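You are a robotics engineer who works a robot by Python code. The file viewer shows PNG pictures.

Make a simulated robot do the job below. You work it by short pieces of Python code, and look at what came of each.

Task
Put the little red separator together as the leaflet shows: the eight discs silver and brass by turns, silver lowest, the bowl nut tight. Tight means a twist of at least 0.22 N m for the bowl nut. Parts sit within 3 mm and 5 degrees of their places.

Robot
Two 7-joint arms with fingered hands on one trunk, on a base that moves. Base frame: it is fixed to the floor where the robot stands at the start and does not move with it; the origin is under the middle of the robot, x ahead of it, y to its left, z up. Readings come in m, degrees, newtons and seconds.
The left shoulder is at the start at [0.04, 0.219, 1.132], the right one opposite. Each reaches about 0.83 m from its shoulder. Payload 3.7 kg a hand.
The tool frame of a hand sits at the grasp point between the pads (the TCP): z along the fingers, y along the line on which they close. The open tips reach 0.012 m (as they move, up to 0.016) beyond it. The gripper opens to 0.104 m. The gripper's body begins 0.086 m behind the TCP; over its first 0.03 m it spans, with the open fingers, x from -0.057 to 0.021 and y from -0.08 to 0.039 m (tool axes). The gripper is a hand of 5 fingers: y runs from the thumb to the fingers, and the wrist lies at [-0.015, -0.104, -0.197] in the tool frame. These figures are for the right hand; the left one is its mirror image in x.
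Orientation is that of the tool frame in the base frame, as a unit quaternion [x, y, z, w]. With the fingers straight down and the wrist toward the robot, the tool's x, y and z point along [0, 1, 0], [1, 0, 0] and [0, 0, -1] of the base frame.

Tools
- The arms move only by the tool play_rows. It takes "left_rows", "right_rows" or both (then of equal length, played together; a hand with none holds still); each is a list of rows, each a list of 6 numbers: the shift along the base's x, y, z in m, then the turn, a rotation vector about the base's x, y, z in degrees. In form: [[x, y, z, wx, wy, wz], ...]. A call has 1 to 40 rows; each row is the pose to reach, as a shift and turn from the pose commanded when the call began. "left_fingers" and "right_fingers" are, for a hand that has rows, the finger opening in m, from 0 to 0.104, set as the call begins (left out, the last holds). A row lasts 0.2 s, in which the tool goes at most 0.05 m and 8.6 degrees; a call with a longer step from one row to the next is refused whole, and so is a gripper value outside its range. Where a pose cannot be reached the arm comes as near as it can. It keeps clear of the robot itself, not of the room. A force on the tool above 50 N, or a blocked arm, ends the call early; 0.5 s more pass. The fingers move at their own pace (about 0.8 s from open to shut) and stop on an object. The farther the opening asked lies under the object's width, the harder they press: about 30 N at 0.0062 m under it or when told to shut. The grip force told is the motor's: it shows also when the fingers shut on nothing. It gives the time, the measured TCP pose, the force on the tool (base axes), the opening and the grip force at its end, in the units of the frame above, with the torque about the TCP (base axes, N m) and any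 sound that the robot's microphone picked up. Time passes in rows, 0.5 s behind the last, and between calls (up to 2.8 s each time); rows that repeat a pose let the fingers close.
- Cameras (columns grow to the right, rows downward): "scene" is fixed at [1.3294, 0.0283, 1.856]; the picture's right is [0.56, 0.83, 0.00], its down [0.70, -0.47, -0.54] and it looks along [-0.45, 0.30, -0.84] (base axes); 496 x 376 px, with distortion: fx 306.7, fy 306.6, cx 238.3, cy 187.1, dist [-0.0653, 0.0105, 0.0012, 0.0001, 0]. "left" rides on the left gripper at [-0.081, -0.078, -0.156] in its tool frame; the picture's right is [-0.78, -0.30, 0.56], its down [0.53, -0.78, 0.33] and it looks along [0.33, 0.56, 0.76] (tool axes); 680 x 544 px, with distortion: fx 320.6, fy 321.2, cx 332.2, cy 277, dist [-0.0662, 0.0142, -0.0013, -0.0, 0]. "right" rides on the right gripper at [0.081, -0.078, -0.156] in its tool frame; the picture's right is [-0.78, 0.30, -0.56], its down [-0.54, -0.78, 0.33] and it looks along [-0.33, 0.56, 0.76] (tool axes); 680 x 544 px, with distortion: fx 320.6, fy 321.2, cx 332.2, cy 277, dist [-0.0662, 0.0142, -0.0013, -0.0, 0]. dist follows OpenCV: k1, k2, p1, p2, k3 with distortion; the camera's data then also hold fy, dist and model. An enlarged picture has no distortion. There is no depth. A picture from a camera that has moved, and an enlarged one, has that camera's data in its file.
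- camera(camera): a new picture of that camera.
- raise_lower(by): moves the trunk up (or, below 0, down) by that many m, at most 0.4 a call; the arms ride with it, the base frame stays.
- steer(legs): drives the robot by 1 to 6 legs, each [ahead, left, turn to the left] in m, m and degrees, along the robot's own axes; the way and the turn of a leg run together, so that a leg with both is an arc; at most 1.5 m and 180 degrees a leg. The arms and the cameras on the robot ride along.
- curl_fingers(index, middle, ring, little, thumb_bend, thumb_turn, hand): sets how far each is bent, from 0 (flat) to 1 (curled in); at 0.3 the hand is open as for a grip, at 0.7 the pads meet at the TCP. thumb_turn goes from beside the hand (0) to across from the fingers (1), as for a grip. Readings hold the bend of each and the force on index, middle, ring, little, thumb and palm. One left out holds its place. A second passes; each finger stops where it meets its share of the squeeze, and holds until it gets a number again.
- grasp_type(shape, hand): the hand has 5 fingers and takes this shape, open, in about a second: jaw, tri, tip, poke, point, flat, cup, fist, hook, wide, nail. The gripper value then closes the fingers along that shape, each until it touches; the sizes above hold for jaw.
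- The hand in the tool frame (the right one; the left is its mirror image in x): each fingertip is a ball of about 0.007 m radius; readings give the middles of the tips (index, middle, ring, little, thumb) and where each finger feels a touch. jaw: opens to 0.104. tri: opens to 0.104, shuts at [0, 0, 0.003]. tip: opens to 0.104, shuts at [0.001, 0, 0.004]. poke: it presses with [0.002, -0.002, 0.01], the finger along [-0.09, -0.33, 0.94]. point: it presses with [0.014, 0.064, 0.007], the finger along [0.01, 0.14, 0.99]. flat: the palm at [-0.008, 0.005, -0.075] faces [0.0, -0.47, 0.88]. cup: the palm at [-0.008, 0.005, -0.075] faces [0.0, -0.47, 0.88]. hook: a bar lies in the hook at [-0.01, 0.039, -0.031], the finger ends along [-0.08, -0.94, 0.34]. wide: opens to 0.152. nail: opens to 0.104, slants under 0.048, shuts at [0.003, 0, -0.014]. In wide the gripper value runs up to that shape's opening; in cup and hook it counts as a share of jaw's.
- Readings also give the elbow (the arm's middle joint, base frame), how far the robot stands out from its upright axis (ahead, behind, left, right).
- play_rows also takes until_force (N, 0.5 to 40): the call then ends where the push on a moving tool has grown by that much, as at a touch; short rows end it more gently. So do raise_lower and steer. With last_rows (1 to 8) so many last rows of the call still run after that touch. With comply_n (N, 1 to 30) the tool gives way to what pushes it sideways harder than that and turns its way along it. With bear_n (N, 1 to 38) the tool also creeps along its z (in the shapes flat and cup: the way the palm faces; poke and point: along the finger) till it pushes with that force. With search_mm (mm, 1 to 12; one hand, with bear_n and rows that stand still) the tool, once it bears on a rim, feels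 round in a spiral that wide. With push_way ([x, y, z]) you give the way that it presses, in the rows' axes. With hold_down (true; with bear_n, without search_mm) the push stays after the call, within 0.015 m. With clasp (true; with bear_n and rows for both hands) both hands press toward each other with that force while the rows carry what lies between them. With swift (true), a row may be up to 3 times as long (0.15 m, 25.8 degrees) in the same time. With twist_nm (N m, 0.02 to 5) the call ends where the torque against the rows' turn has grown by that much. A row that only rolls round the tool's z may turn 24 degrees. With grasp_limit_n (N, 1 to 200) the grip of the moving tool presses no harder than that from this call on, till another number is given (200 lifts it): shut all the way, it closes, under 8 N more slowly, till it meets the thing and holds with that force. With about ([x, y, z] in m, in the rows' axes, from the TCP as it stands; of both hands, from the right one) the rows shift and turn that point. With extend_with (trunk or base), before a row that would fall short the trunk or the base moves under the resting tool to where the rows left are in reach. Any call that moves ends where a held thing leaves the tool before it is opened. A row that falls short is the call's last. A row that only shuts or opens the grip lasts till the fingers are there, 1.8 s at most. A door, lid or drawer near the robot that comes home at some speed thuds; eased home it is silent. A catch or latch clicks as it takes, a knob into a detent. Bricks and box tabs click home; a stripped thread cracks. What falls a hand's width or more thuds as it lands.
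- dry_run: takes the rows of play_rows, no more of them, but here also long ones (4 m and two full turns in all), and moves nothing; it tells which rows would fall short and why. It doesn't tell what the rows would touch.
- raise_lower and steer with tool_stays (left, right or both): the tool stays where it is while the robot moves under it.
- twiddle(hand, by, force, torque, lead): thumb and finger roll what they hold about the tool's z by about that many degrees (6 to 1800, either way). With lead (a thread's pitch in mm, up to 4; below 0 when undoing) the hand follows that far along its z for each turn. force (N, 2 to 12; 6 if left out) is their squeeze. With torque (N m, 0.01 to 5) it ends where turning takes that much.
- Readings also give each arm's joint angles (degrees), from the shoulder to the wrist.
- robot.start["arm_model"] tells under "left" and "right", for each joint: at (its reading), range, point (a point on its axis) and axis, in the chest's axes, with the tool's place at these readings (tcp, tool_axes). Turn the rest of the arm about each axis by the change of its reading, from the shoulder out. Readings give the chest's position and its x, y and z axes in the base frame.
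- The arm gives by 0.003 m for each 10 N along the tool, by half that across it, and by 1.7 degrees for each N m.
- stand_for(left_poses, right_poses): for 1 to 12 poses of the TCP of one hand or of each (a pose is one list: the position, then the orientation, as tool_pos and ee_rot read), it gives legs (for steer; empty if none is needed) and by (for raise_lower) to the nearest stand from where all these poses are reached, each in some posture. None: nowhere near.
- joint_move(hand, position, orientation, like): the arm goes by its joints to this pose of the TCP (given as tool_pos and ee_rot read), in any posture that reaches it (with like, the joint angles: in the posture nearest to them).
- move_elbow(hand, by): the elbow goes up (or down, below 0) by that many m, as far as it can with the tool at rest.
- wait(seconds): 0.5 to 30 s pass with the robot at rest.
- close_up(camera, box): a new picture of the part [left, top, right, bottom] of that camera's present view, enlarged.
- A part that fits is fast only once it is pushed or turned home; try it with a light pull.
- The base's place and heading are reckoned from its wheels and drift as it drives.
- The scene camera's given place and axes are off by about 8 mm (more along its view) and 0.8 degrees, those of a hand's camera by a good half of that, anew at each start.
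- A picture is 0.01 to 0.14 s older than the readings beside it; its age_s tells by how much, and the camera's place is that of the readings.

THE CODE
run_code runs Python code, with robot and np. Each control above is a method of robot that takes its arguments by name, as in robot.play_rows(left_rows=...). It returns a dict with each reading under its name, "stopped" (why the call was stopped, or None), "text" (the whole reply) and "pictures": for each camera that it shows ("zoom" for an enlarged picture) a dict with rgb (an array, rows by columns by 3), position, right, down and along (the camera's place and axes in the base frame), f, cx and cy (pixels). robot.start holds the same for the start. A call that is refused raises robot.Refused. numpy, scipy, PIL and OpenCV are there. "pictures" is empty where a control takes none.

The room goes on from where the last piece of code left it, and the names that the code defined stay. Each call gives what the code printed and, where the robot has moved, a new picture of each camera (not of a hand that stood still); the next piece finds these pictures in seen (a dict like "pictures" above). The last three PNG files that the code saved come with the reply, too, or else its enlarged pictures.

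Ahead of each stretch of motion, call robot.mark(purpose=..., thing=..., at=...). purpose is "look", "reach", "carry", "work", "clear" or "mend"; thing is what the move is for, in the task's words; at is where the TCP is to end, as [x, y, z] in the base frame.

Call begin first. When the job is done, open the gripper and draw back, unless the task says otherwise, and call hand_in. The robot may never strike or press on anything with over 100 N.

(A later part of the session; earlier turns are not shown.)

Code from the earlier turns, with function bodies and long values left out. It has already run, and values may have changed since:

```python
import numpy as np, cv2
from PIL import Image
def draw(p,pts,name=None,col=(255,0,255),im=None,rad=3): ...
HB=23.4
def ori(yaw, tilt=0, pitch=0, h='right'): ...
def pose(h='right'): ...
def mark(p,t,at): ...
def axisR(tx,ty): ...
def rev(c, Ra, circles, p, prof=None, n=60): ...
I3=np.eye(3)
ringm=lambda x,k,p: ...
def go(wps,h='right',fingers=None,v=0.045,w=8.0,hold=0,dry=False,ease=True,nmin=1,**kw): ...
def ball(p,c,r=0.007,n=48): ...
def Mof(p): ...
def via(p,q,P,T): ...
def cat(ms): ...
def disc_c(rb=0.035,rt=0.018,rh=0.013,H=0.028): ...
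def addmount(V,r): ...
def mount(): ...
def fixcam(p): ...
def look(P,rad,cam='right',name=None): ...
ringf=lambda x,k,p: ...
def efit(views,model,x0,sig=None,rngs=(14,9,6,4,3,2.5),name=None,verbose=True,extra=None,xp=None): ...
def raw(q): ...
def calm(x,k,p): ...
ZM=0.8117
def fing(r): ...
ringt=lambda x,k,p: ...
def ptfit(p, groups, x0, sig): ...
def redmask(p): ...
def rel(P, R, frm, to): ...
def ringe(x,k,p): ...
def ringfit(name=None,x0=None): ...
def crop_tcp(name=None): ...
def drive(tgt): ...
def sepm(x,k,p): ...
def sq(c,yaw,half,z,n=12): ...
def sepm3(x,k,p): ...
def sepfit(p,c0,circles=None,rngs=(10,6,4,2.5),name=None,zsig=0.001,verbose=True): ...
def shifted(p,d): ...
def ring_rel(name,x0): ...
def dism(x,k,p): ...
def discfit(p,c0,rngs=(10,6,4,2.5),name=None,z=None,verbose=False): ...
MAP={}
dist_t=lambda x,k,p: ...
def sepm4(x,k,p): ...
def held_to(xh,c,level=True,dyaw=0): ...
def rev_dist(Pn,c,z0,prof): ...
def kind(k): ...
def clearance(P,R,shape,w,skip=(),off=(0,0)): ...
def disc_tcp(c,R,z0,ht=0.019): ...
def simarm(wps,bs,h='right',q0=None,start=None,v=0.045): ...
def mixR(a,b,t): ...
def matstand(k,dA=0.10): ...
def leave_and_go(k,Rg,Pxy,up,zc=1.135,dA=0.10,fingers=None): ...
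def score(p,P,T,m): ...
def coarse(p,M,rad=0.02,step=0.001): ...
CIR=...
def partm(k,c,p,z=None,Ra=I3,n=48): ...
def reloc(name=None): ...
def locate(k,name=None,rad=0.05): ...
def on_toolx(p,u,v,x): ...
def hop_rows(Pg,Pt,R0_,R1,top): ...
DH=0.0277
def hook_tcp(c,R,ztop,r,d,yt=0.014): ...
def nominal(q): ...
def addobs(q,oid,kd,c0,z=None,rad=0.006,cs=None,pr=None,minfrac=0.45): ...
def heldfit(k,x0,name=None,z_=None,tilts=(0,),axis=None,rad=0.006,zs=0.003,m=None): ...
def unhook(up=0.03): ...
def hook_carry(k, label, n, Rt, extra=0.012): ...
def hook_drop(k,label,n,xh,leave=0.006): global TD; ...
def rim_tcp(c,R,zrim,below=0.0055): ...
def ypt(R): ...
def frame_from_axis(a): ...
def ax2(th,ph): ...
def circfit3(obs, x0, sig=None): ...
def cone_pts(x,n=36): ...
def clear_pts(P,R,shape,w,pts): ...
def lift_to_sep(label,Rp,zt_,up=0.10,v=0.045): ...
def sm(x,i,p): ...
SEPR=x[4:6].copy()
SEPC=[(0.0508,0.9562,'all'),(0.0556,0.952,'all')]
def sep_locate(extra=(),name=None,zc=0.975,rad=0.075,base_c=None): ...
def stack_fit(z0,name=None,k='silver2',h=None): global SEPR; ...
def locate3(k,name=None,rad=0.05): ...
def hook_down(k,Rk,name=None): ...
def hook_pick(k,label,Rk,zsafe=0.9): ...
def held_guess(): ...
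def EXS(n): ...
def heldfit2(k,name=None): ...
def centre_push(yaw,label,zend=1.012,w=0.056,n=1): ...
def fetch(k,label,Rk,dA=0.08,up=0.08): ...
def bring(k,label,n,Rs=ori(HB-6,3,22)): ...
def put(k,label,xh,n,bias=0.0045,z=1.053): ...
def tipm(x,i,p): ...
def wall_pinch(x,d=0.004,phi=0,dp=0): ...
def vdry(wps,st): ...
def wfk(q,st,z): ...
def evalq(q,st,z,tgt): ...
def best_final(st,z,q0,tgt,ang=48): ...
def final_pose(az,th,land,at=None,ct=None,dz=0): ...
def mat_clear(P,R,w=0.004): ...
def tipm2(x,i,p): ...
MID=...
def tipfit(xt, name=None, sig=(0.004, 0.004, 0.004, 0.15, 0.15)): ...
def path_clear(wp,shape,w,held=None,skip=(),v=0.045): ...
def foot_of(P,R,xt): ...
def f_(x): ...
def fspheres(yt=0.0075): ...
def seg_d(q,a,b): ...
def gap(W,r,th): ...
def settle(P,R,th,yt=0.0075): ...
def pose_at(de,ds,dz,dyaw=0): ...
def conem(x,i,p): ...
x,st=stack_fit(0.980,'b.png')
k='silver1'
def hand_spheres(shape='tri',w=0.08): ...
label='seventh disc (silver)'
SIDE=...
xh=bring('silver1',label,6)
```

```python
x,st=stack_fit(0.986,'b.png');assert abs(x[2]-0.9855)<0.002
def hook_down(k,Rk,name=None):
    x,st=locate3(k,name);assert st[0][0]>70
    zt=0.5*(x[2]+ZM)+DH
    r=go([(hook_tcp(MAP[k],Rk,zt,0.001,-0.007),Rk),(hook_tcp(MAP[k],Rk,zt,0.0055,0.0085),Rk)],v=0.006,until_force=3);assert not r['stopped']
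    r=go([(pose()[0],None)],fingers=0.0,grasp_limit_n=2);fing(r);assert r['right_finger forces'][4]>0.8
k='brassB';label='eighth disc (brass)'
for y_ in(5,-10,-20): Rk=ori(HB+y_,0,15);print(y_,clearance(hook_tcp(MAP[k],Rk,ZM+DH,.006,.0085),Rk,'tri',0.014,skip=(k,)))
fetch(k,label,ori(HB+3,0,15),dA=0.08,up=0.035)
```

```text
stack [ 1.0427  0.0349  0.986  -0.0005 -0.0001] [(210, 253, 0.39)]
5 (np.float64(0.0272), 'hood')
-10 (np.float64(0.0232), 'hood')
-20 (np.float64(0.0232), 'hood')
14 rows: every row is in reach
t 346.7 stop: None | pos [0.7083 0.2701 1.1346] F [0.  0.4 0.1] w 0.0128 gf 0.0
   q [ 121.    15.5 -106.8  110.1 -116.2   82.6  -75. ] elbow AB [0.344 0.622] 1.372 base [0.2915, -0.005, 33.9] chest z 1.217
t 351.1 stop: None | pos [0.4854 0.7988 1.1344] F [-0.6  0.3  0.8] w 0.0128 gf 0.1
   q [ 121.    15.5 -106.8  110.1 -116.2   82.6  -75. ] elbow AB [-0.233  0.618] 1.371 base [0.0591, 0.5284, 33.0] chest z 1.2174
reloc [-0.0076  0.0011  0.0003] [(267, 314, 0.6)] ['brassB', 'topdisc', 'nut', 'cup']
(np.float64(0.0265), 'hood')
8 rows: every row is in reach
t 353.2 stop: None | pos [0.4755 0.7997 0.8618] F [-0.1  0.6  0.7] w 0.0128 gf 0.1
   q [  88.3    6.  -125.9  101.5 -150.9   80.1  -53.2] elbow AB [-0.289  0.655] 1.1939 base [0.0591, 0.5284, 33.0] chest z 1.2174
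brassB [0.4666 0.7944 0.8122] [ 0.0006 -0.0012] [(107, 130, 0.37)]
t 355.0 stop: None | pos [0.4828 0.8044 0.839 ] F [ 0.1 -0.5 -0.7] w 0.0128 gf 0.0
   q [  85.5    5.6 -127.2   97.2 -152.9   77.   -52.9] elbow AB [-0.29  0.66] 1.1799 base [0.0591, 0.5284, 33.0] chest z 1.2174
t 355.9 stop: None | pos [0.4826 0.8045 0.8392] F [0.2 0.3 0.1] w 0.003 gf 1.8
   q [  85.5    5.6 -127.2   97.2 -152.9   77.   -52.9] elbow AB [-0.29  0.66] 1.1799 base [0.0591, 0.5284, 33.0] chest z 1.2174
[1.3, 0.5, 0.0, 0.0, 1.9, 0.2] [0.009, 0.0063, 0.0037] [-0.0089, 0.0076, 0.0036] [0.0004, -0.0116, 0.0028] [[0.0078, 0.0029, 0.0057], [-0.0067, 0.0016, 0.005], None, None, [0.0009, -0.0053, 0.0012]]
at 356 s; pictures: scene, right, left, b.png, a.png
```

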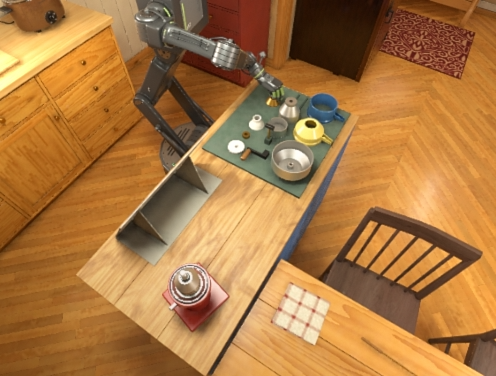

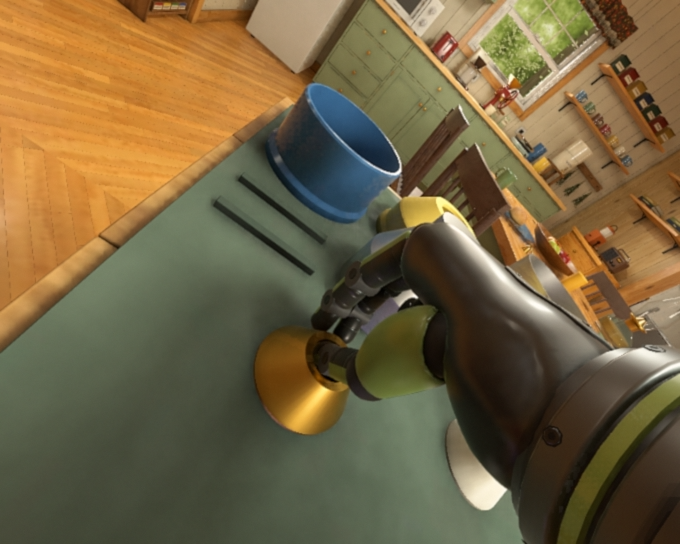

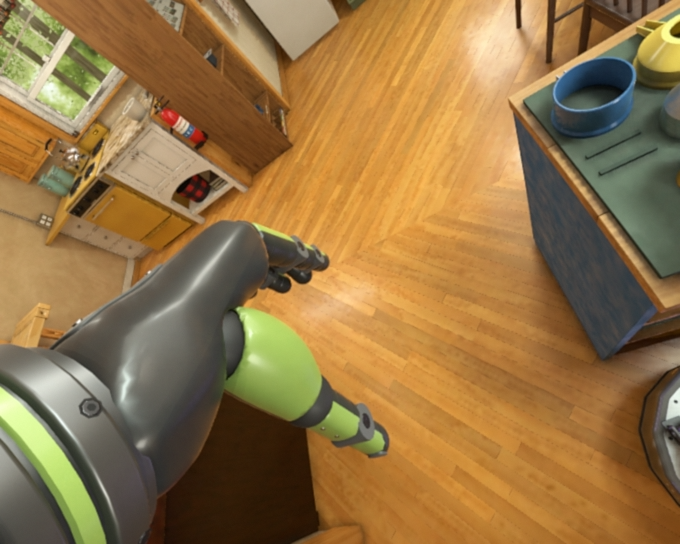

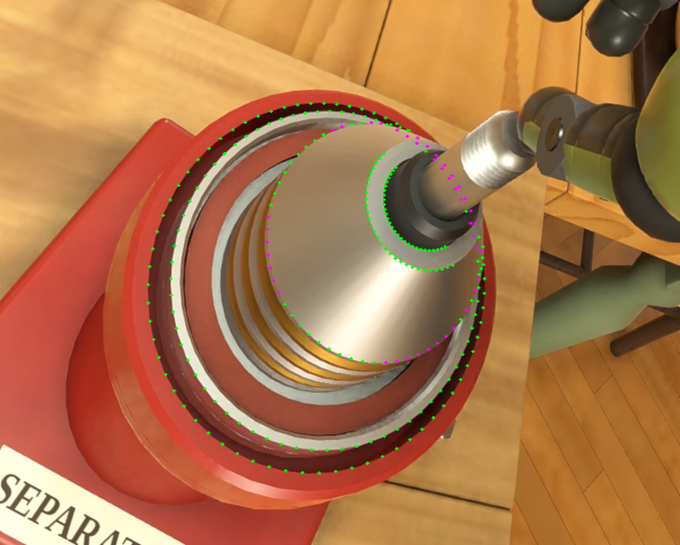

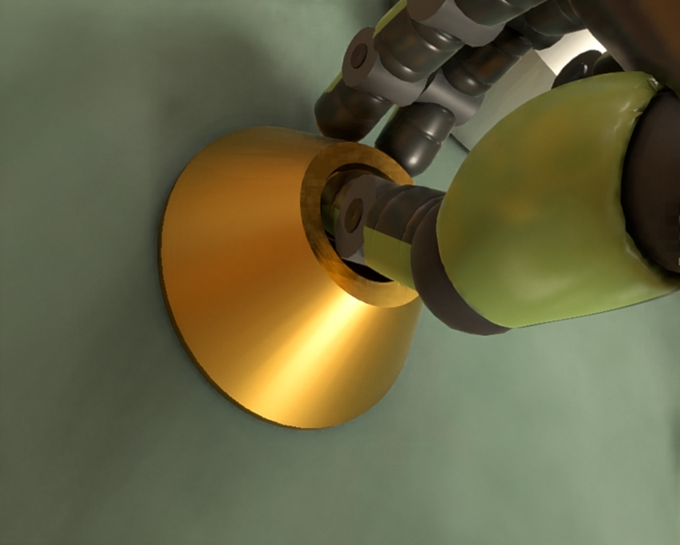

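```python
xh=bring('brassB',label,7)
z_=put('brassB',label,xh,7,z=1.0545)
```

```text
18 rows: every row is in reach
t 360.1 stop: None | pos [0.8229 0.5653 1.1344] F [-0.2  0.8 -1.1] w 0.0035 gf 2.1
   q [ 115.7   57.  -116.5   87.2 -125.5   46.1 -115. ] elbow AB [-0.029  0.558] 1.293 base [0.0591, 0.5284, 33.0] chest z 1.2176
[1.5, 0.5, 0.0, 0.1, 2.4, 0.0] [0.009, 0.0063, 0.0037] [-0.0089, 0.0076, 0.0036] [-0.0001, -0.0093, 0.0032] [[0.007, 0.0026, 0.0047], [-0.0079, 0.0016, 0.0059], None, None, [0.002, -0.0045, 0.0015]]
held [0.81   0.5594 1.1081] tilt [ 1.  -1.3] rel tcp [-0.0129 -0.0059 -0.0263] hub in tool [-0.0018 -0.0132 -0.0069] [(93, 128, 0.49)]
t 364.0 stop: None | pos [1.0542 0.0421 1.1336] F [-0.1  0.3 -0.7] w 0.0037 gf 1.9
   q [ 115.7   56.9 -116.5   87.2 -125.6   46.2 -114.9] elbow AB [0.547 0.563] 1.2914 base [0.2963, 0.001, 33.3] chest z 1.216
[1.3, 0.5, 0.0, 0.0, 2.5, 0.0] [0.009, 0.0063, 0.0037] [-0.0089, 0.0076, 0.0036] [-0.0002, -0.011, 0.003] [[0.0067, 0.0013, 0.0047], [-0.0078, 0.0016, 0.0044], None, None, [0.0017, -0.005, 0.0006]]
sep [1.0381 0.0393 0.0003] [-0.0052  0.0031] [(160, 208, 0.43)]
held [1.0414 0.0357 1.1073] tilt [ 0.8 -1.5] rel tcp [-0.0128 -0.0064 -0.0263] hub in tool [-0.0021 -0.0134 -0.007 ] [(95, 128, 0.43)]
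[1.0466 0.0443 1.0808] [-5.9  2.8 22. ]
6 rows: every row is in reach
t 365.7 stop: None | pos [1.0478 0.045  1.0804] F [-0.6  0.3 -0.6] w 0.0037 gf 1.9
   q [ 109.4   57.9 -116.6   90.1 -135.2   44.3 -105.9] elbow AB [0.549 0.567] 1.2694 base [0.2963, 0.001, 33.3] chest z 1.216
[1.3, 0.5, 0.0, 0.1, 2.4, 0.0] [0.009, 0.0063, 0.0037] [-0.0089, 0.0076, 0.0036] [-0.0002, -0.011, 0.003] [[0.0066, 0.0011, 0.0046], [-0.0076, 0.0017, 0.0043], None, None, [0.0017, -0.0057, 0.0006]]
sep [1.0393 0.0389 0.0002] [ 0.0011 -0.0004] [(145, 202, 0.38)]
held [1.035  0.0385 1.0541] tilt [ 0.7 -1.5] rel tcp [-0.0128 -0.0065 -0.0263] hub in tool [-0.0021 -0.0134 -0.007 ] [(95, 128, 0.43)]
hub-sep [-0.0049 -0.0007] along -0.004880314462186846
t 367.0 stop: None | pos [1.0467 0.0433 1.0814] F [ 0.  -0.4 -0.1] w 0.0133 gf 0.0
   q [ 109.5   57.9 -116.6   90.1 -135.1   44.3 -106.1] elbow AB [0.549 0.567] 1.2694 base [0.2963, 0.001, 33.3] chest z 1.216
[0.0, 0.1, 0.0, 0.1, 0.1, 0.1] [0.0092, 0.0139, 0.0037] [-0.0093, 0.0134, 0.0035] [0.0002, -0.0152, 0.0032] None
at 367 s; pictures: scene, right, left, b.png, a.png
```

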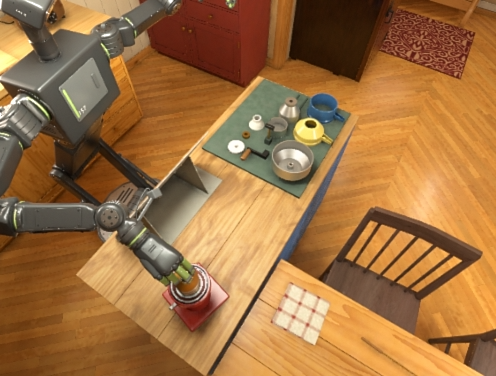

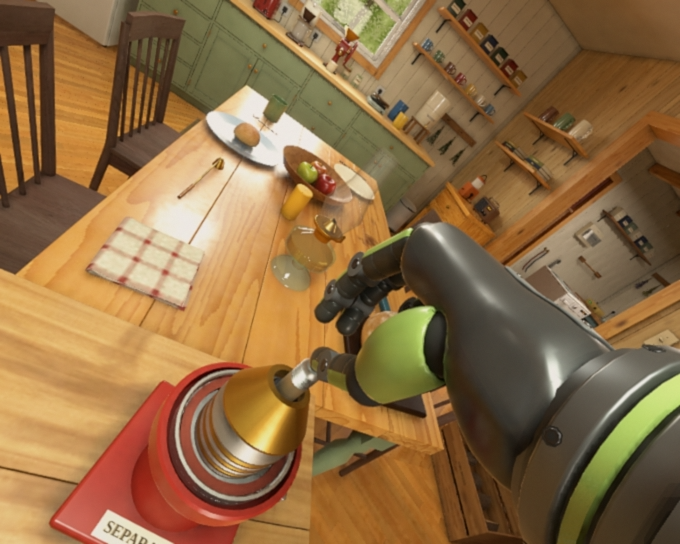

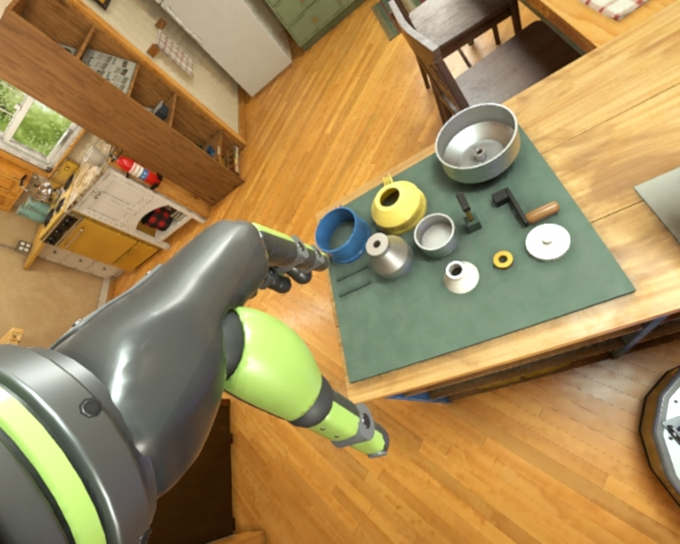

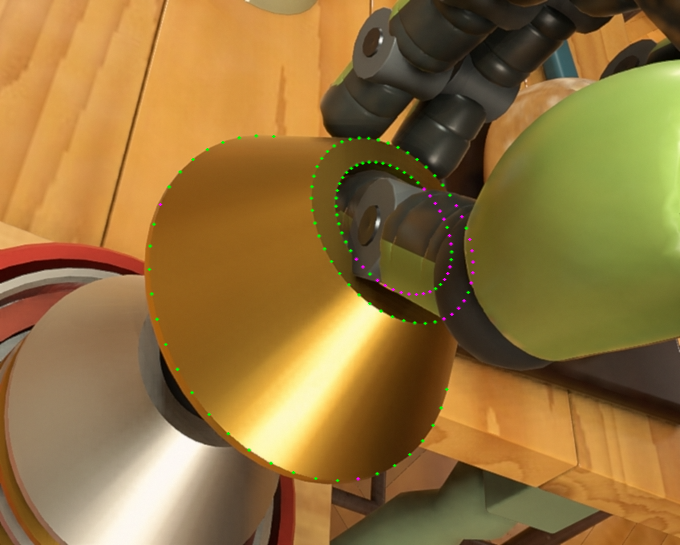

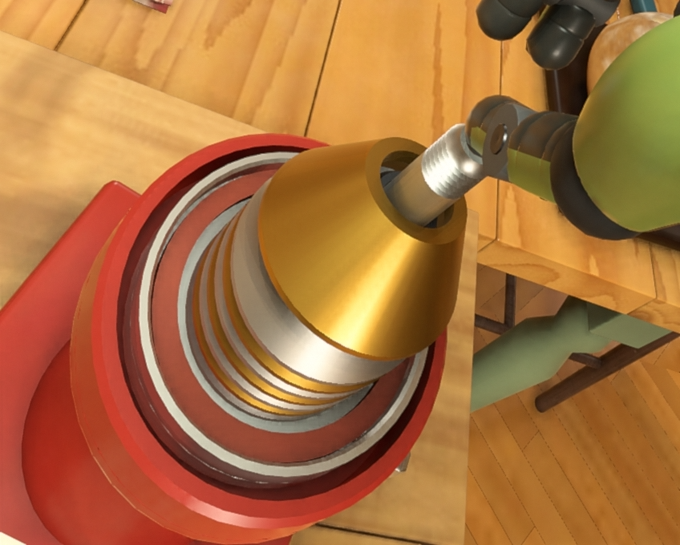

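```python
xq,st=heldfit('brassB',np.r_[SEPR,1.004,0,0],'b.png',tilts=(0,10,20),axis=np.array([-0.3,0.95,0]))
z_=centre_push(5,label,1.010)
x,st=stack_fit(0.992,'c.png')
```

```text
held [1.0374 0.0374 1.001 ] tilt [-1.8 12. ] rel tcp [-0.0093 -0.0059 -0.0804] [(113, 127, 0.56)]
6 rows: every row is in reach
t 368.6 stop: None | pos [1.0373 0.0386 1.0416] F [-0.4  0.7  0.7] w 0.0556 gf 0.0
   q [ 107.7   46.4 -116.3   73.4 -107.4   60.  -117.3] elbow AB [0.499 0.605] 1.2804 base [0.2963, 0.001, 33.3] chest z 1.2167
[0.1, 0.0, 0.0, 0.0, 0.0, 0.1] [0.0087, 0.0355, 0.0039] [-0.0091, 0.0348, 0.0036] [-0.0005, -0.0361, 0.003] None
sep [ 1.0381  0.0389 -0.0002] [-0.0012 -0.    ] [(111, 144, 0.32)]
t 370.7 stop: None | pos [1.0372 0.0398 1.0118] F [-1.2  0.4  2.6] w 0.0575 gf 0.0
   q [ 106.1   45.3 -119.7   72.3 -107.    56.  -115.5] elbow AB [0.493 0.612] 1.2723 base [0.2963, 0.001, 33.3] chest z 1.2163
[0.7, 1.0, 0.1, 0.0, 2.8, 0.1] [0.0087, 0.0355, 0.0039] [-0.0086, 0.0362, 0.0045] [-0.001, -0.0376, 0.0028] [[0.0076, 0.0303, 0.0066], [-0.0088, 0.0301, 0.0061], None, None, [0.0, -0.0336, 0.0063]]
stack [ 1.0382  0.039   0.9964 -0.0002 -0.    ] [(62, 249, 0.62)]
at 371 s; pictures: scene, right, b.png, a.png, c.png
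```

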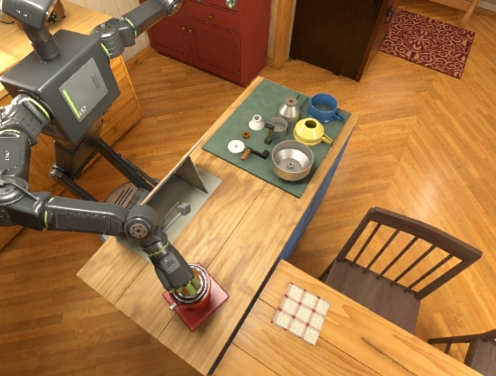

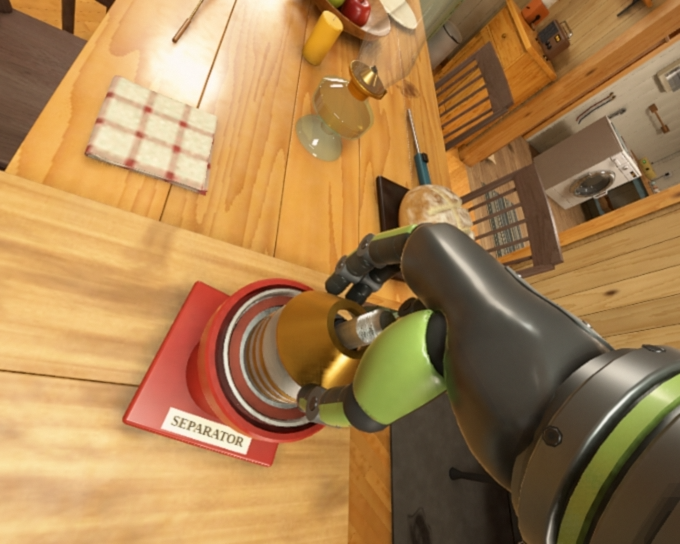

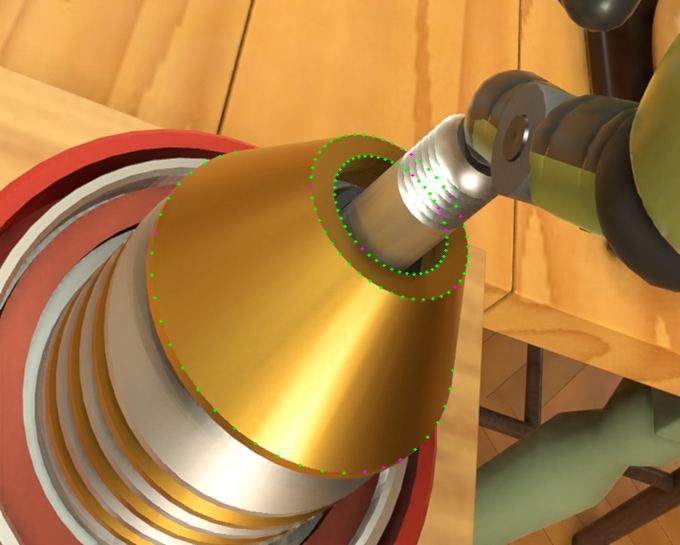

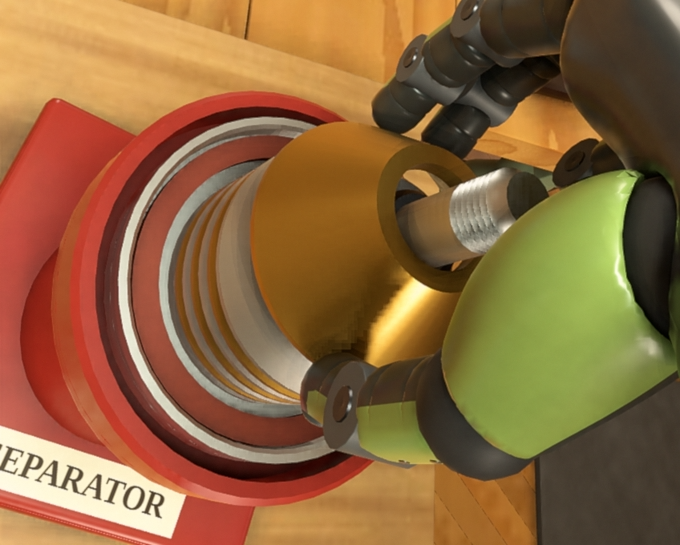

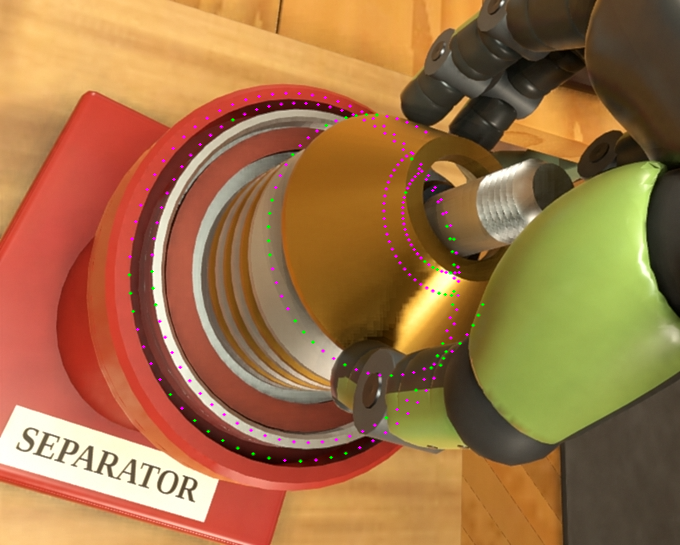

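```python
xq,st=heldfit('brassB',np.r_[SEPR+[0.002,0],1.003,0,0],'a.png',tilts=(0,6,12),axis=np.array([0,1.,0]))
x,st=sep_locate((),name='b.png')
a=axisR(*xq[3:5])[:,2];hb=xq[:3]+a*0.0213;print('hub bottom',hb,hb[:2]-SEPR)
```

```text
held [1.0374 0.0387 1.0021] tilt [0.5 6.4] rel tcp [ 0.0002 -0.0011 -0.0097] [(81, 129, 0.61)]
sep [ 1.0369  0.0378 -0.0004] [-0.0012 -0.0011] [(104, 144, 0.5)]
hub bottom [1.0398 0.0385 1.0233] [0.0029 0.0007]
at 371 s; pictures: a.png, b.png
```

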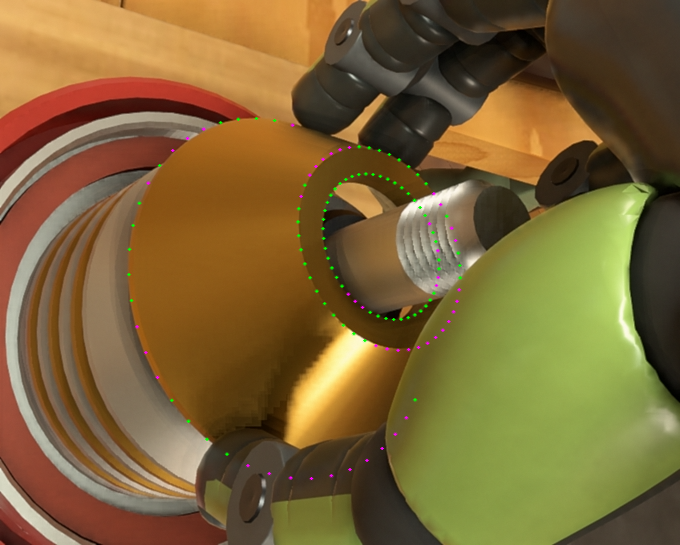

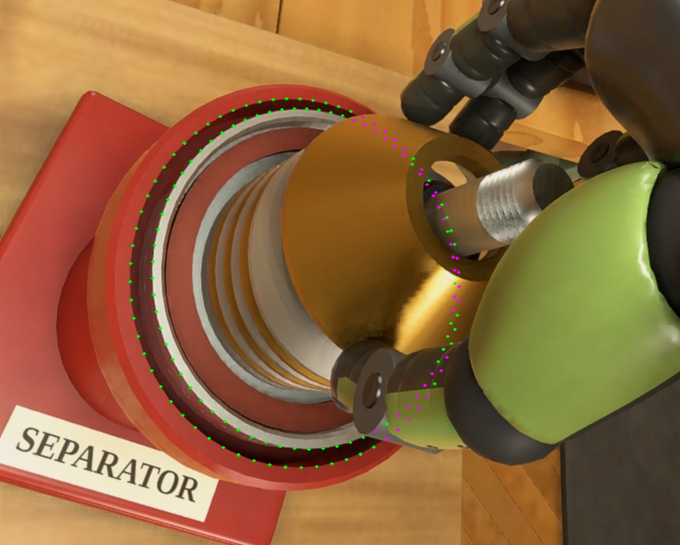

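```python
p0,R0_=pose()
r=go([(p0+[-0.0042,-0.0007,-0.0005],R0_)],v=0.0012,ease=False,until_force=5);fing(r)
z_=look(np.r_[SEPR,0.99],0.07,name='a.png')
```

```text
t 371.8 stop: None | pos [1.0335 0.0383 1.0092] F [ 0.3  0.3 -0.5] w 0.0598 gf 2.0
   q [ 106.4   45.9 -119.9   74.  -107.8   56.2 -114.3] elbow AB [0.496 0.609] 1.2741 base [0.2963, 0.001, 33.3] chest z 1.2159
[1.4, 0.9, 0.0, 0.0, 2.6, 0.0] [0.0084, 0.035, 0.0037] [-0.0098, 0.0372, 0.0036] [-0.001, -0.0376, 0.0028] [[0.0068, 0.0304, 0.0062], [-0.0073, 0.0312, 0.0061], None, None, [0.0005, -0.0319, 0.0042]]
at 372 s; pictures: scene, right, a.png
```

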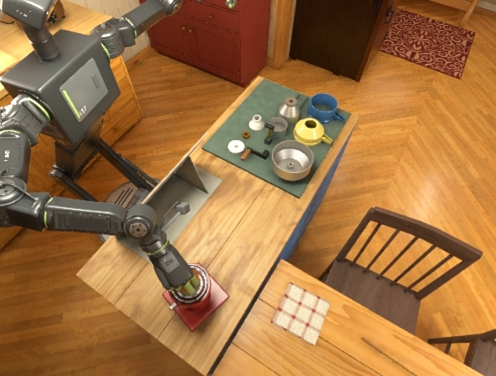

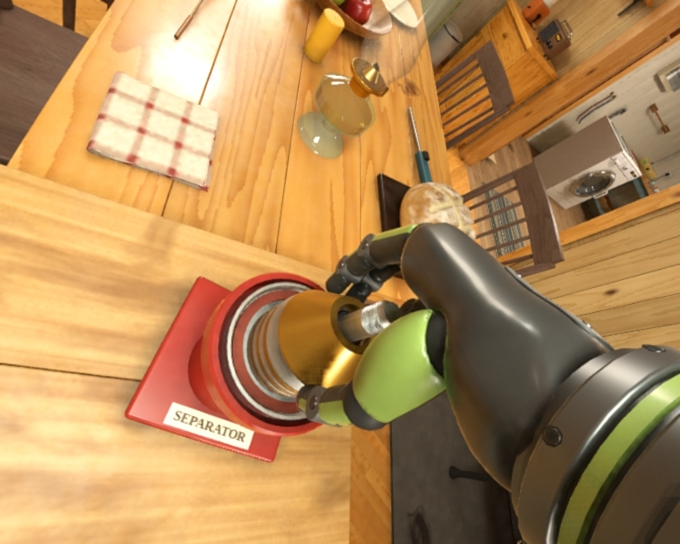

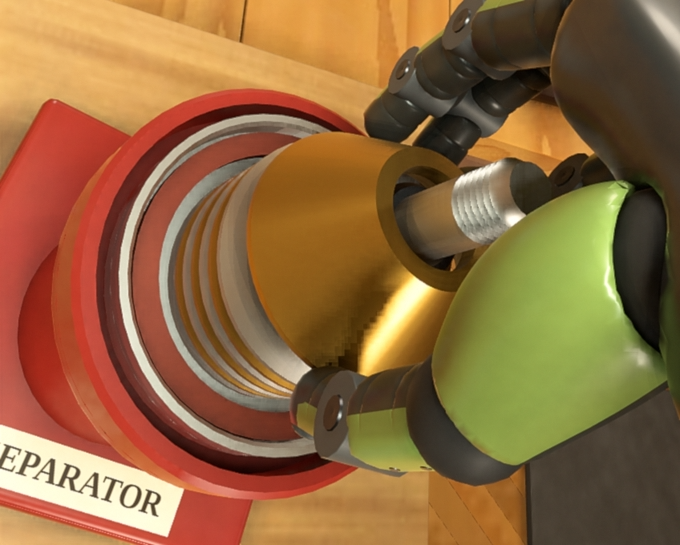

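```python
xq,st=heldfit('brassB',np.r_[SEPR+[-0.002,0],1.000,0,0],'b.png',tilts=(0,6,12),axis=np.array([0,1.,0]))
x,st=sep_locate(())
a=axisR(*xq[3:5])[:,2];hb=xq[:3]+a*0.0213;print('hub bottom',hb,hb[:2]-SEPR)
assert np.linalg.norm(hb[:2]-SEPR)<0.002
mark('clear',label,pose()[0])
r=go([(pose()[0],None)],fingers=0.072);fing(r)
z_=look(np.r_[SEPR,0.99],0.07,name='a.png')
x,st=stack_fit(0.992,'c.png')
```

```text
held [1.0367 0.0362 0.9979] tilt [1.  9.5] rel tcp [ 0.0032 -0.0021 -0.0113] [(93, 128, 0.5)]
sep [ 1.0375  0.0372 -0.0003] [ 0.0006 -0.0006] [(108, 144, 0.52)]
hub bottom [1.0402 0.0359 1.0189] [ 0.0027 -0.0014]
Traceback (most recent call last):
  File "code168", line 4, in <module>
    assert np.linalg.norm(hb[:2]-SEPR)<0.002
           ^^^^^^^^^^^^^^^^^^^^^^^^^^^^^^^^^
AssertionError
at 372 s; pictures: b.png
```

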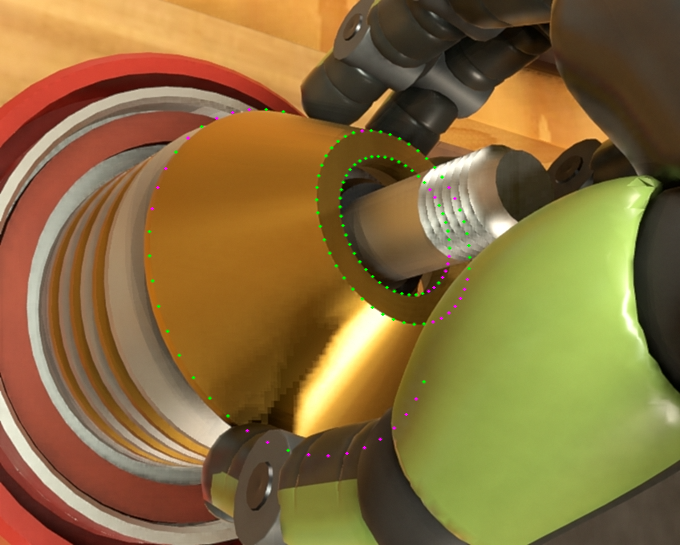

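```python
p0,R0_=pose()
r=go([(p0+[0,0,-0.005],R0_)],v=0.0015,ease=False,until_force=3);fing(r)
xq,st=heldfit('brassB',np.r_[SEPR+[-0.002,0],0.996,0,0],'b.png',tilts=(0,6,12),axis=np.array([0,1.,0]))
```

```text
t 373.1 stop: stopped in row 4 (right hand): the force on the tool changed by as much as was asked; the commanded pose now lies on the row's line, as far along as the tool got | pos [1.0332 0.0394 1.0084] F [-0.4 -0.8  0.2] w 0.0603 gf 1.9
   q [ 106.2   45.9 -119.9   74.  -108.    56.1 -114.1] elbow AB [0.498 0.612] 1.2709 base [0.2963, 0.001, 33.3] chest z 1.2159
[1.6, 1.3, 0.0, 0.1, 2.6, 0.1] [0.0084, 0.035, 0.0037] [-0.0091, 0.0357, 0.0042] [-0.0012, -0.039, 0.0031] [[0.008, 0.03, 0.0061], [-0.007, 0.0314, 0.006], None, None, [0.0, -0.0334, 0.0048]]
held [1.0359 0.0373 0.9979] tilt [0.2 8.7] rel tcp [ 0.0027 -0.0021 -0.0105] [(87, 128, 0.51)]
at 373 s; pictures: scene, b.png
```

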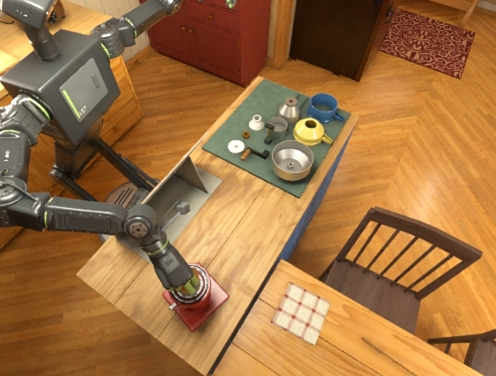

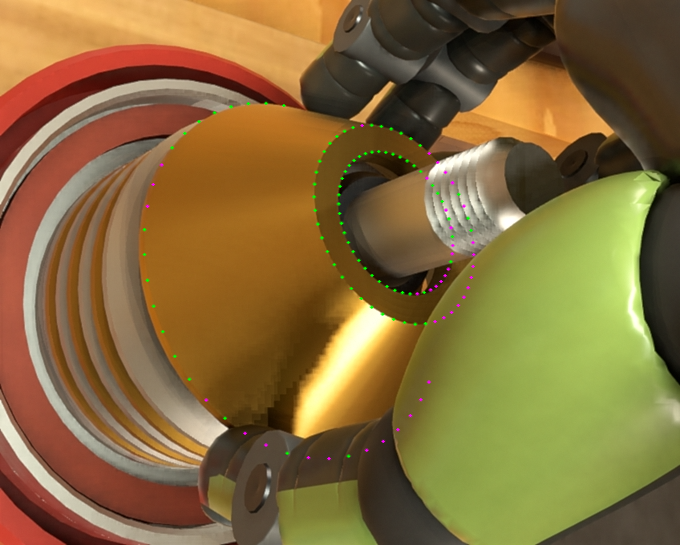

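```python
h=look(np.r_[SEPR,1.0],0.065)
def m_(x,i,p):
    c=np.r_[x[:2],x[2]];Ra=axisR(x[5],x[6]);hb=np.r_[x[:2]+x[3:5],x[2]+x[7]]
    return cat([rev(c,I3,SEPC,p,n=72),rev(hb-Ra[:,2]*0.0213,Ra,CIR['disc'][0],p,CIR['disc'][1],n=64),rev(c,I3,[(0.0344,0.950+.006*j+.0005,'near') for j in(4,5,6)],p,n=48)])
for z0,sz in[(1.0225,1e-5),(1.021,1)]:
    x,st=efit([h],m_,np.r_[SEPR,0,0.002,0,0,0.15,z0],sig=[1,1,.001,1,1,1,1,sz],rngs=(8,5,3,2.5),name='a.png');print(np.degrees(x[5:7]))
z2=look(np.r_[SEPR,1.035],0.026);an3=np.linspace(0,2*np.pi,60);u3=np.c_[np.cos(an3),np.sin(an3),0*an3]
draw(z2,np.vstack([u3*0.0108+np.r_[x[:2],1.0254+x[2]],u3*0.0068+np.r_[x[:2],1.060+x[2]]]),'b.png',rad=1);Image.fromarray((255*(z2['rgb']/255.)**0.55).astype(np.uint8)).save('c.png')
```

```text
fit [ 1.0375  0.038  -0.0009  0.0014 -0.0011  0.0268  0.1902  1.0225] [(176, 368, 0.46)]
[ 1.5327 10.8994]
fit [ 1.0375  0.038  -0.0009 -0.0011  0.0009 -0.0167  0.1773  1.0242] [(232, 369, 0.49)]
[-0.9584 10.1559]
at 373 s; pictures: a.png, b.png, c.png
```

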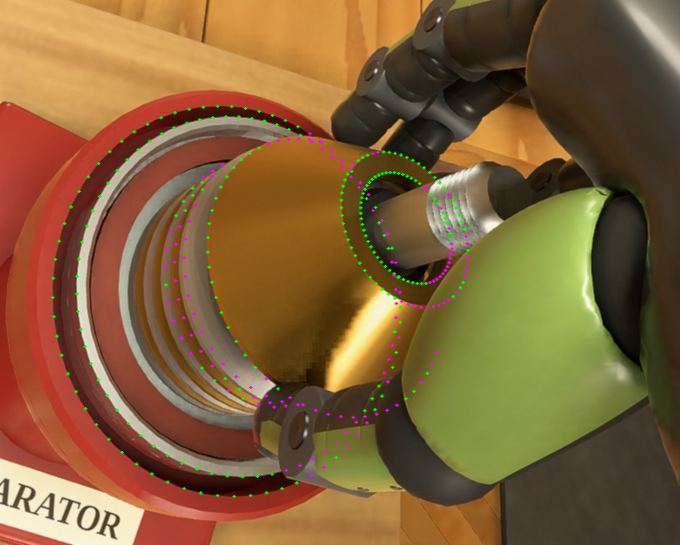

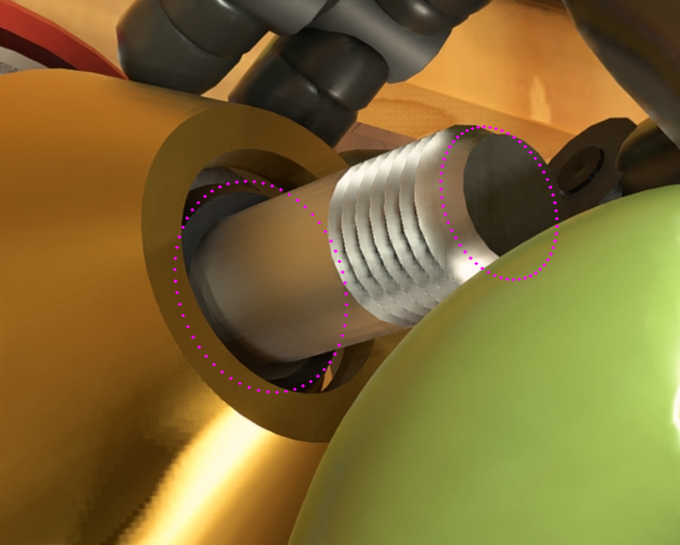

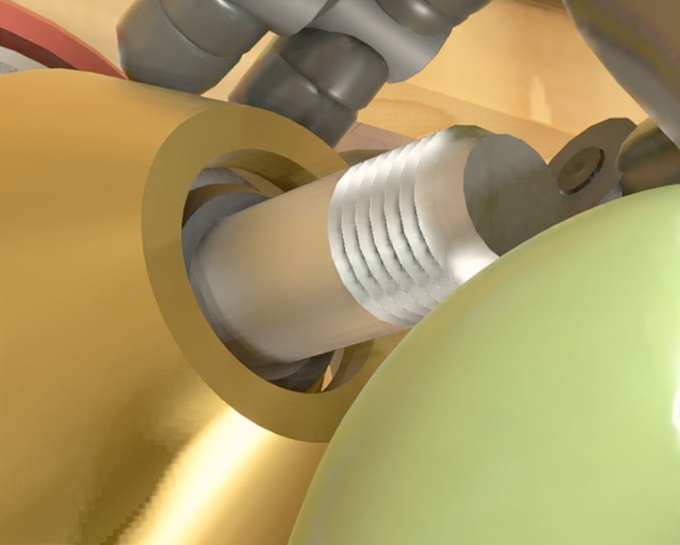

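```python
p0,R0_=pose();hb=np.r_[SEPR+[0.001,0],1.0228];D=axisR(0,np.radians(-10))
P1=np.r_[SEPR,1.0232]+D@(p0-hb);R1=D@R0_
mark('work',label,P1-[0,0,.008])
r=go([(P1,R1)],w=2.5,until_force=5,ease=False);fing(r)
xq,st=heldfit('brassB',np.r_[SEPR,1.001,0,0],'b.png',tilts=(0,5),axis=np.array([0,1.,0]))
r=go([(P1-[0,0,.0085],R1)],v=0.002,ease=False,until_force=4);fing(r)
z_=look(np.r_[SEPR,0.99],0.07,name='a.png')
```

```text
t 374.4 stop: None | pos [1.0345 0.0376 1.0094] F [-0.8 -0.1 -0.2] w 0.0601 gf 1.9
   q [ 107.    48.  -122.5   83.1 -124.9   55.3  -99.4] elbow AB [0.507 0.599] 1.2728 base [0.2963, 0.001, 33.3] chest z 1.2159
[1.2, 0.6, 0.0, 0.0, 2.4, 0.1] [0.0088, 0.0351, 0.0035] [-0.0091, 0.0357, 0.0042] [-0.0012, -0.039, 0.0031] [[0.0089, 0.0301, 0.0064], [-0.0054, 0.0309, 0.0063], None, None, [0.0004, -0.0326, 0.004]]
held [1.0389 0.0358 0.9991] tilt [-0.4  0.2] rel tcp [ 0.0044 -0.0018 -0.0103] [(94, 128, 0.53)]
t 375.8 stop: None | pos [1.035  0.0396 1.0009] F [0.3 0.1 4. ] w 0.0598 gf 1.7
   q [ 105.8   47.8 -122.5   82.8 -126.3   54.6  -98. ] elbow AB [0.506 0.601] 1.2696 base [0.2963, 0.001, 33.3] chest z 1.2163
[1.8, 1.5, 0.0, 0.0, 3.0, 0.1] [0.0088, 0.0351, 0.0035] [-0.0091, 0.0357, 0.0042] [-0.0012, -0.039, 0.0031] [[0.0081, 0.0305, 0.0059], [-0.0064, 0.0312, 0.0048], None, None, [-0.0002, -0.0335, 0.0053]]
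at 376 s; pictures: scene, right, b.png, a.png
```

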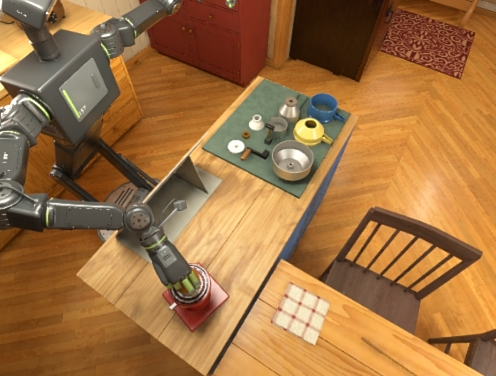

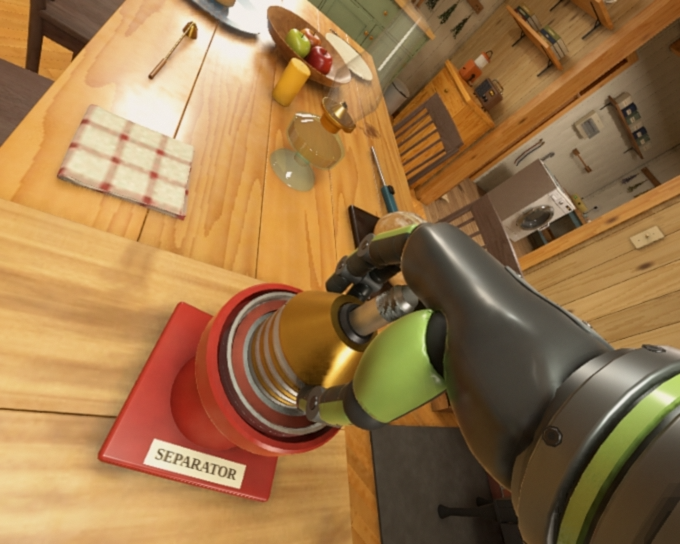

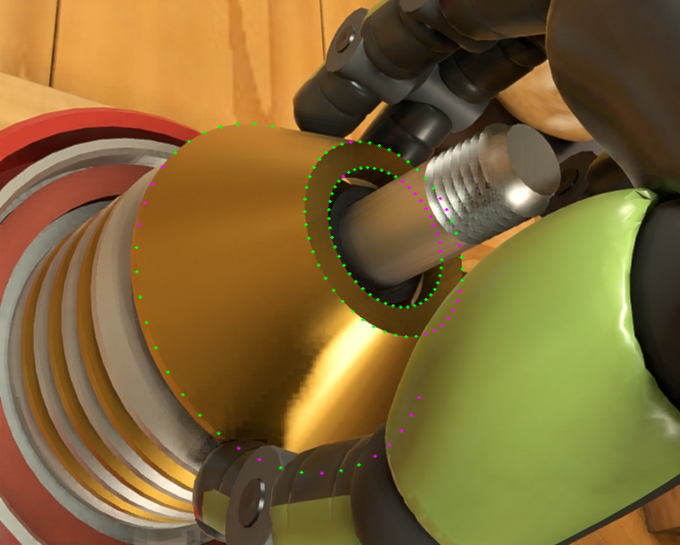

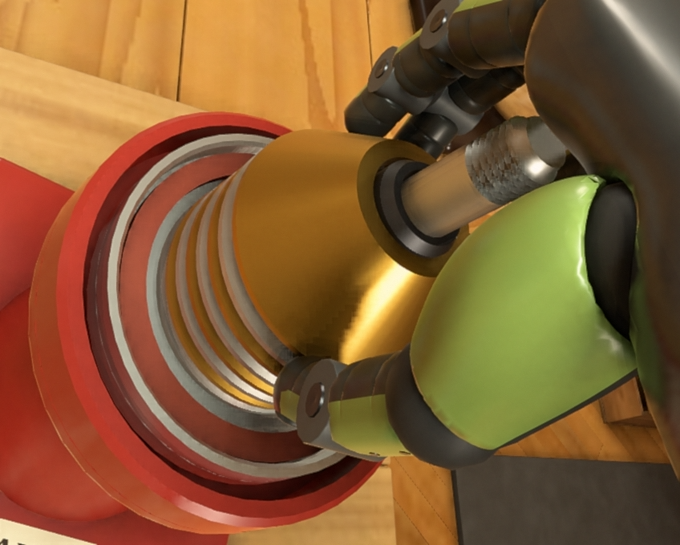

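```python
x,st=stack_fit(0.992,'a.png')
def cyl_tcp(c,R,zball,r):
    # centre of a cylinder held in the tri shape lies a little toward the thumb
    Rr=r+0.007;yf=np.sqrt(max(Rr**2-0.009**2,0));off=(Rr-yf)/2
    return np.r_[c[:2],zball]-R@np.array([0,off,0.0035])
k='topdisc'
for y_ in(5,-10,-25,-40,-60): Rk=ori(HB+y_,0,0);print(y_,clearance(cyl_tcp(MAP[k],Rk,ZM+.037,.018),Rk,'tri',0.052,skip=(k,)),clearance(cyl_tcp(MAP[k],Rk,ZM+.037,.018),Rk,'tri',0.036))
Image.fromarray(np.hstack([MID['topdisc']['rgb'],MID['nut']['rgb']])).save('b.png')
```

```text
stack [ 1.0377  0.0377  0.9954 -0.0001  0.0004] [(138, 244, 0.43)]
5 (np.float64(0.0033), 'cup') (np.float64(0.0003), 'topdisc')
-10 (np.float64(0.0034), 'cup') (np.float64(0.0003), 'topdisc')
-25 (np.float64(0.008), 'cup') (np.float64(0.0003), 'topdisc')
-40 (np.float64(0.0163), 'cup') (np.float64(0.0003), 'topdisc')
-60 (np.float64(0.0302), 'cup') (np.float64(0.0003), 'topdisc')
at 376 s; pictures: a.png, b.png
```

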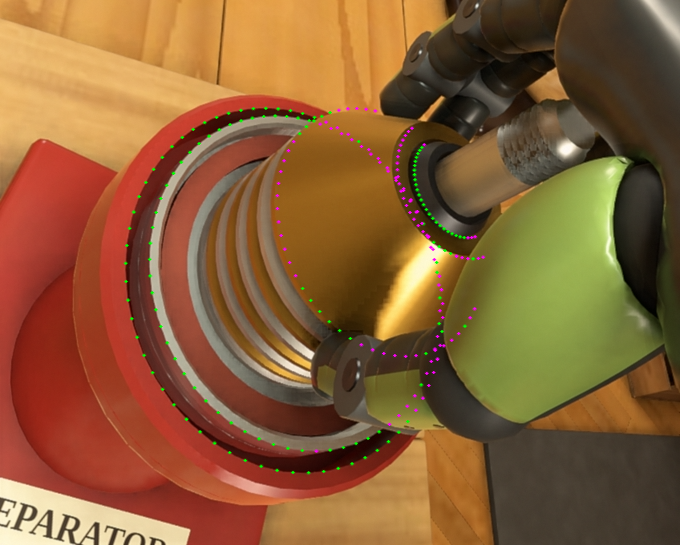

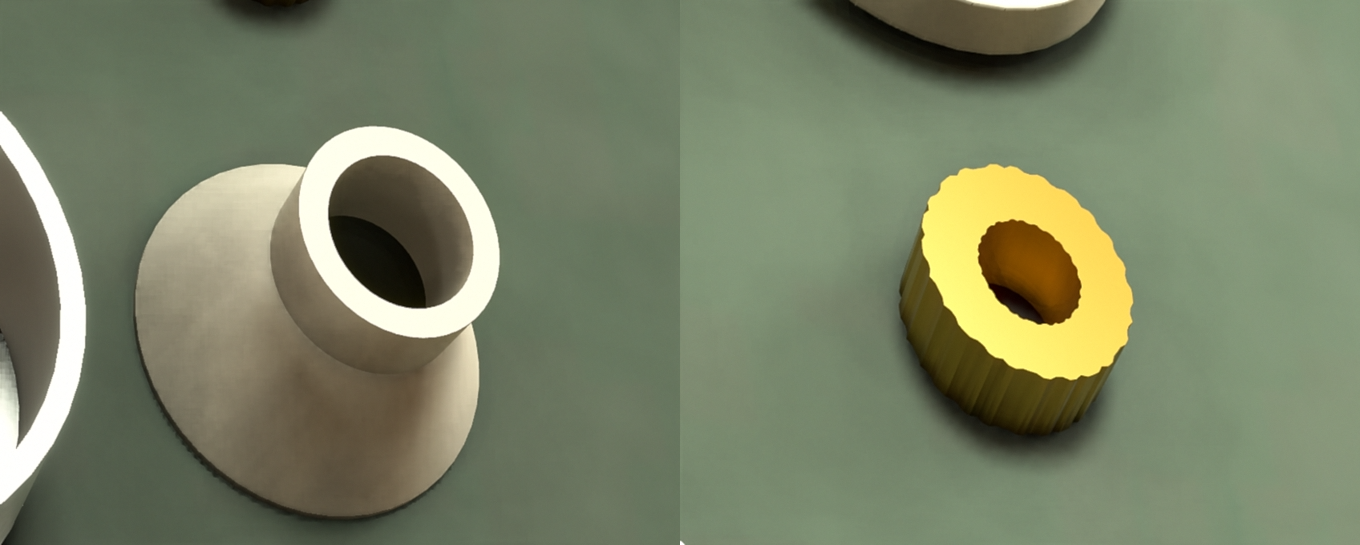

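```python
h=look(np.r_[SEPR,0.985],0.07)
def m_(x,i,p): return cat([rev(np.r_[x[:2],0],I3,SEPC,p,n=72),rev(np.r_[x[:2]+x[3:5],x[2]],I3,[(0.018,0.0277,'near'),(0.0344,0.0005,'near')],p,CIR['disc'][1],n=96)])
x,st=efit([h],m_,np.r_[SEPR,0.992,0,0],sig=[1,1,1,.0004,.0004],rngs=(5,4,3,2.5),name='a.png')
assert abs(x[2]-0.992)<0.002
k='topdisc';label='white top disc';Rk=ori(HB-45,0,0);Pk=cyl_tcp(MAP[k],Rk,ZM+.037,.018)
mark('clear','eighth disc (brass)',pose()[0]+[0,0,.08])
r=go([(pose()[0],None)],fingers=0.072);fing(r)
mark('reach',label,Pk)
leave_and_go(k,Rk,Pk[:2],0.085,dA=0.0)
reloc()
Pk=cyl_tcp(MAP[k],Rk,ZM+.037,.018);wp=[(Pk+[0,0,.035],Rk)];assert go(wp,dry=True)
r=go(wp,fingers=0.052,grasp_limit_n=8)
x,st=locate3(k,'b.png')
```

```text
fit [1.0377 0.0376 0.9928 0.0001 0.0007] [(132, 226, 0.4)]
t 377.9 stop: None | pos [1.0349 0.0405 1.002 ] F [ 0.5  0.3 -0.1] w 0.0729 gf 0.1
   q [ 105.9   47.9 -122.5   83.  -126.1   54.7  -98.1] elbow AB [0.508 0.602] 1.2666 base [0.2963, 0.001, 33.3] chest z 1.2165
[0.0, 0.0, 0.0, 0.1, 0.0, 0.0] [0.0094, 0.0428, 0.0033] [-0.009, 0.0434, 0.0048] [0.0003, -0.0441, 0.0032] None
13 rows: every row is in reach
t 381.0 stop: None | pos [0.7433 0.1949 1.1311] F [ 0.  -0.4  0.2] w 0.0732 gf 0.0
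   q [ 123.4   14.5 -109.9   96.7  -87.6  100.8  -51.4] elbow AB [0.34  0.619] 1.3813 base [0.2963, 0.001, 33.3] chest z 1.2159
t 384.8 stop: None | pos [0.55   0.6419 1.1311] F [-0.1 -0.4  0.4] w 0.0732 gf 0.0
   q [ 123.4   14.4 -109.9   96.5  -87.5  100.9  -51.6] elbow AB [-0.147  0.62 ] 1.3812 base [0.1006, 0.4478, 33.3] chest z 1.2164
reloc [-0.0045  0.0026  0.0016] [(198, 256, 0.51)] ['topdisc', 'nut', 'cup', 'float']
8 rows: every row is in reach
t 386.8 stop: None | pos [0.5425 0.6429 0.8881] F [-0.7  0.2  0.3] w 0.0516 gf 0.1
   q [  94.2    9.7 -119.9   95.8 -111.7   90.4  -34.2] elbow AB [-0.182  0.667] 1.2308 base [0.1006, 0.4478, 33.3] chest z 1.2168
topdisc [0.5426 0.6423 0.8114] [-0.0006 -0.0008] [(81, 134, 0.45)]
at 387 s; pictures: scene, right, left, a.png, b.png
```

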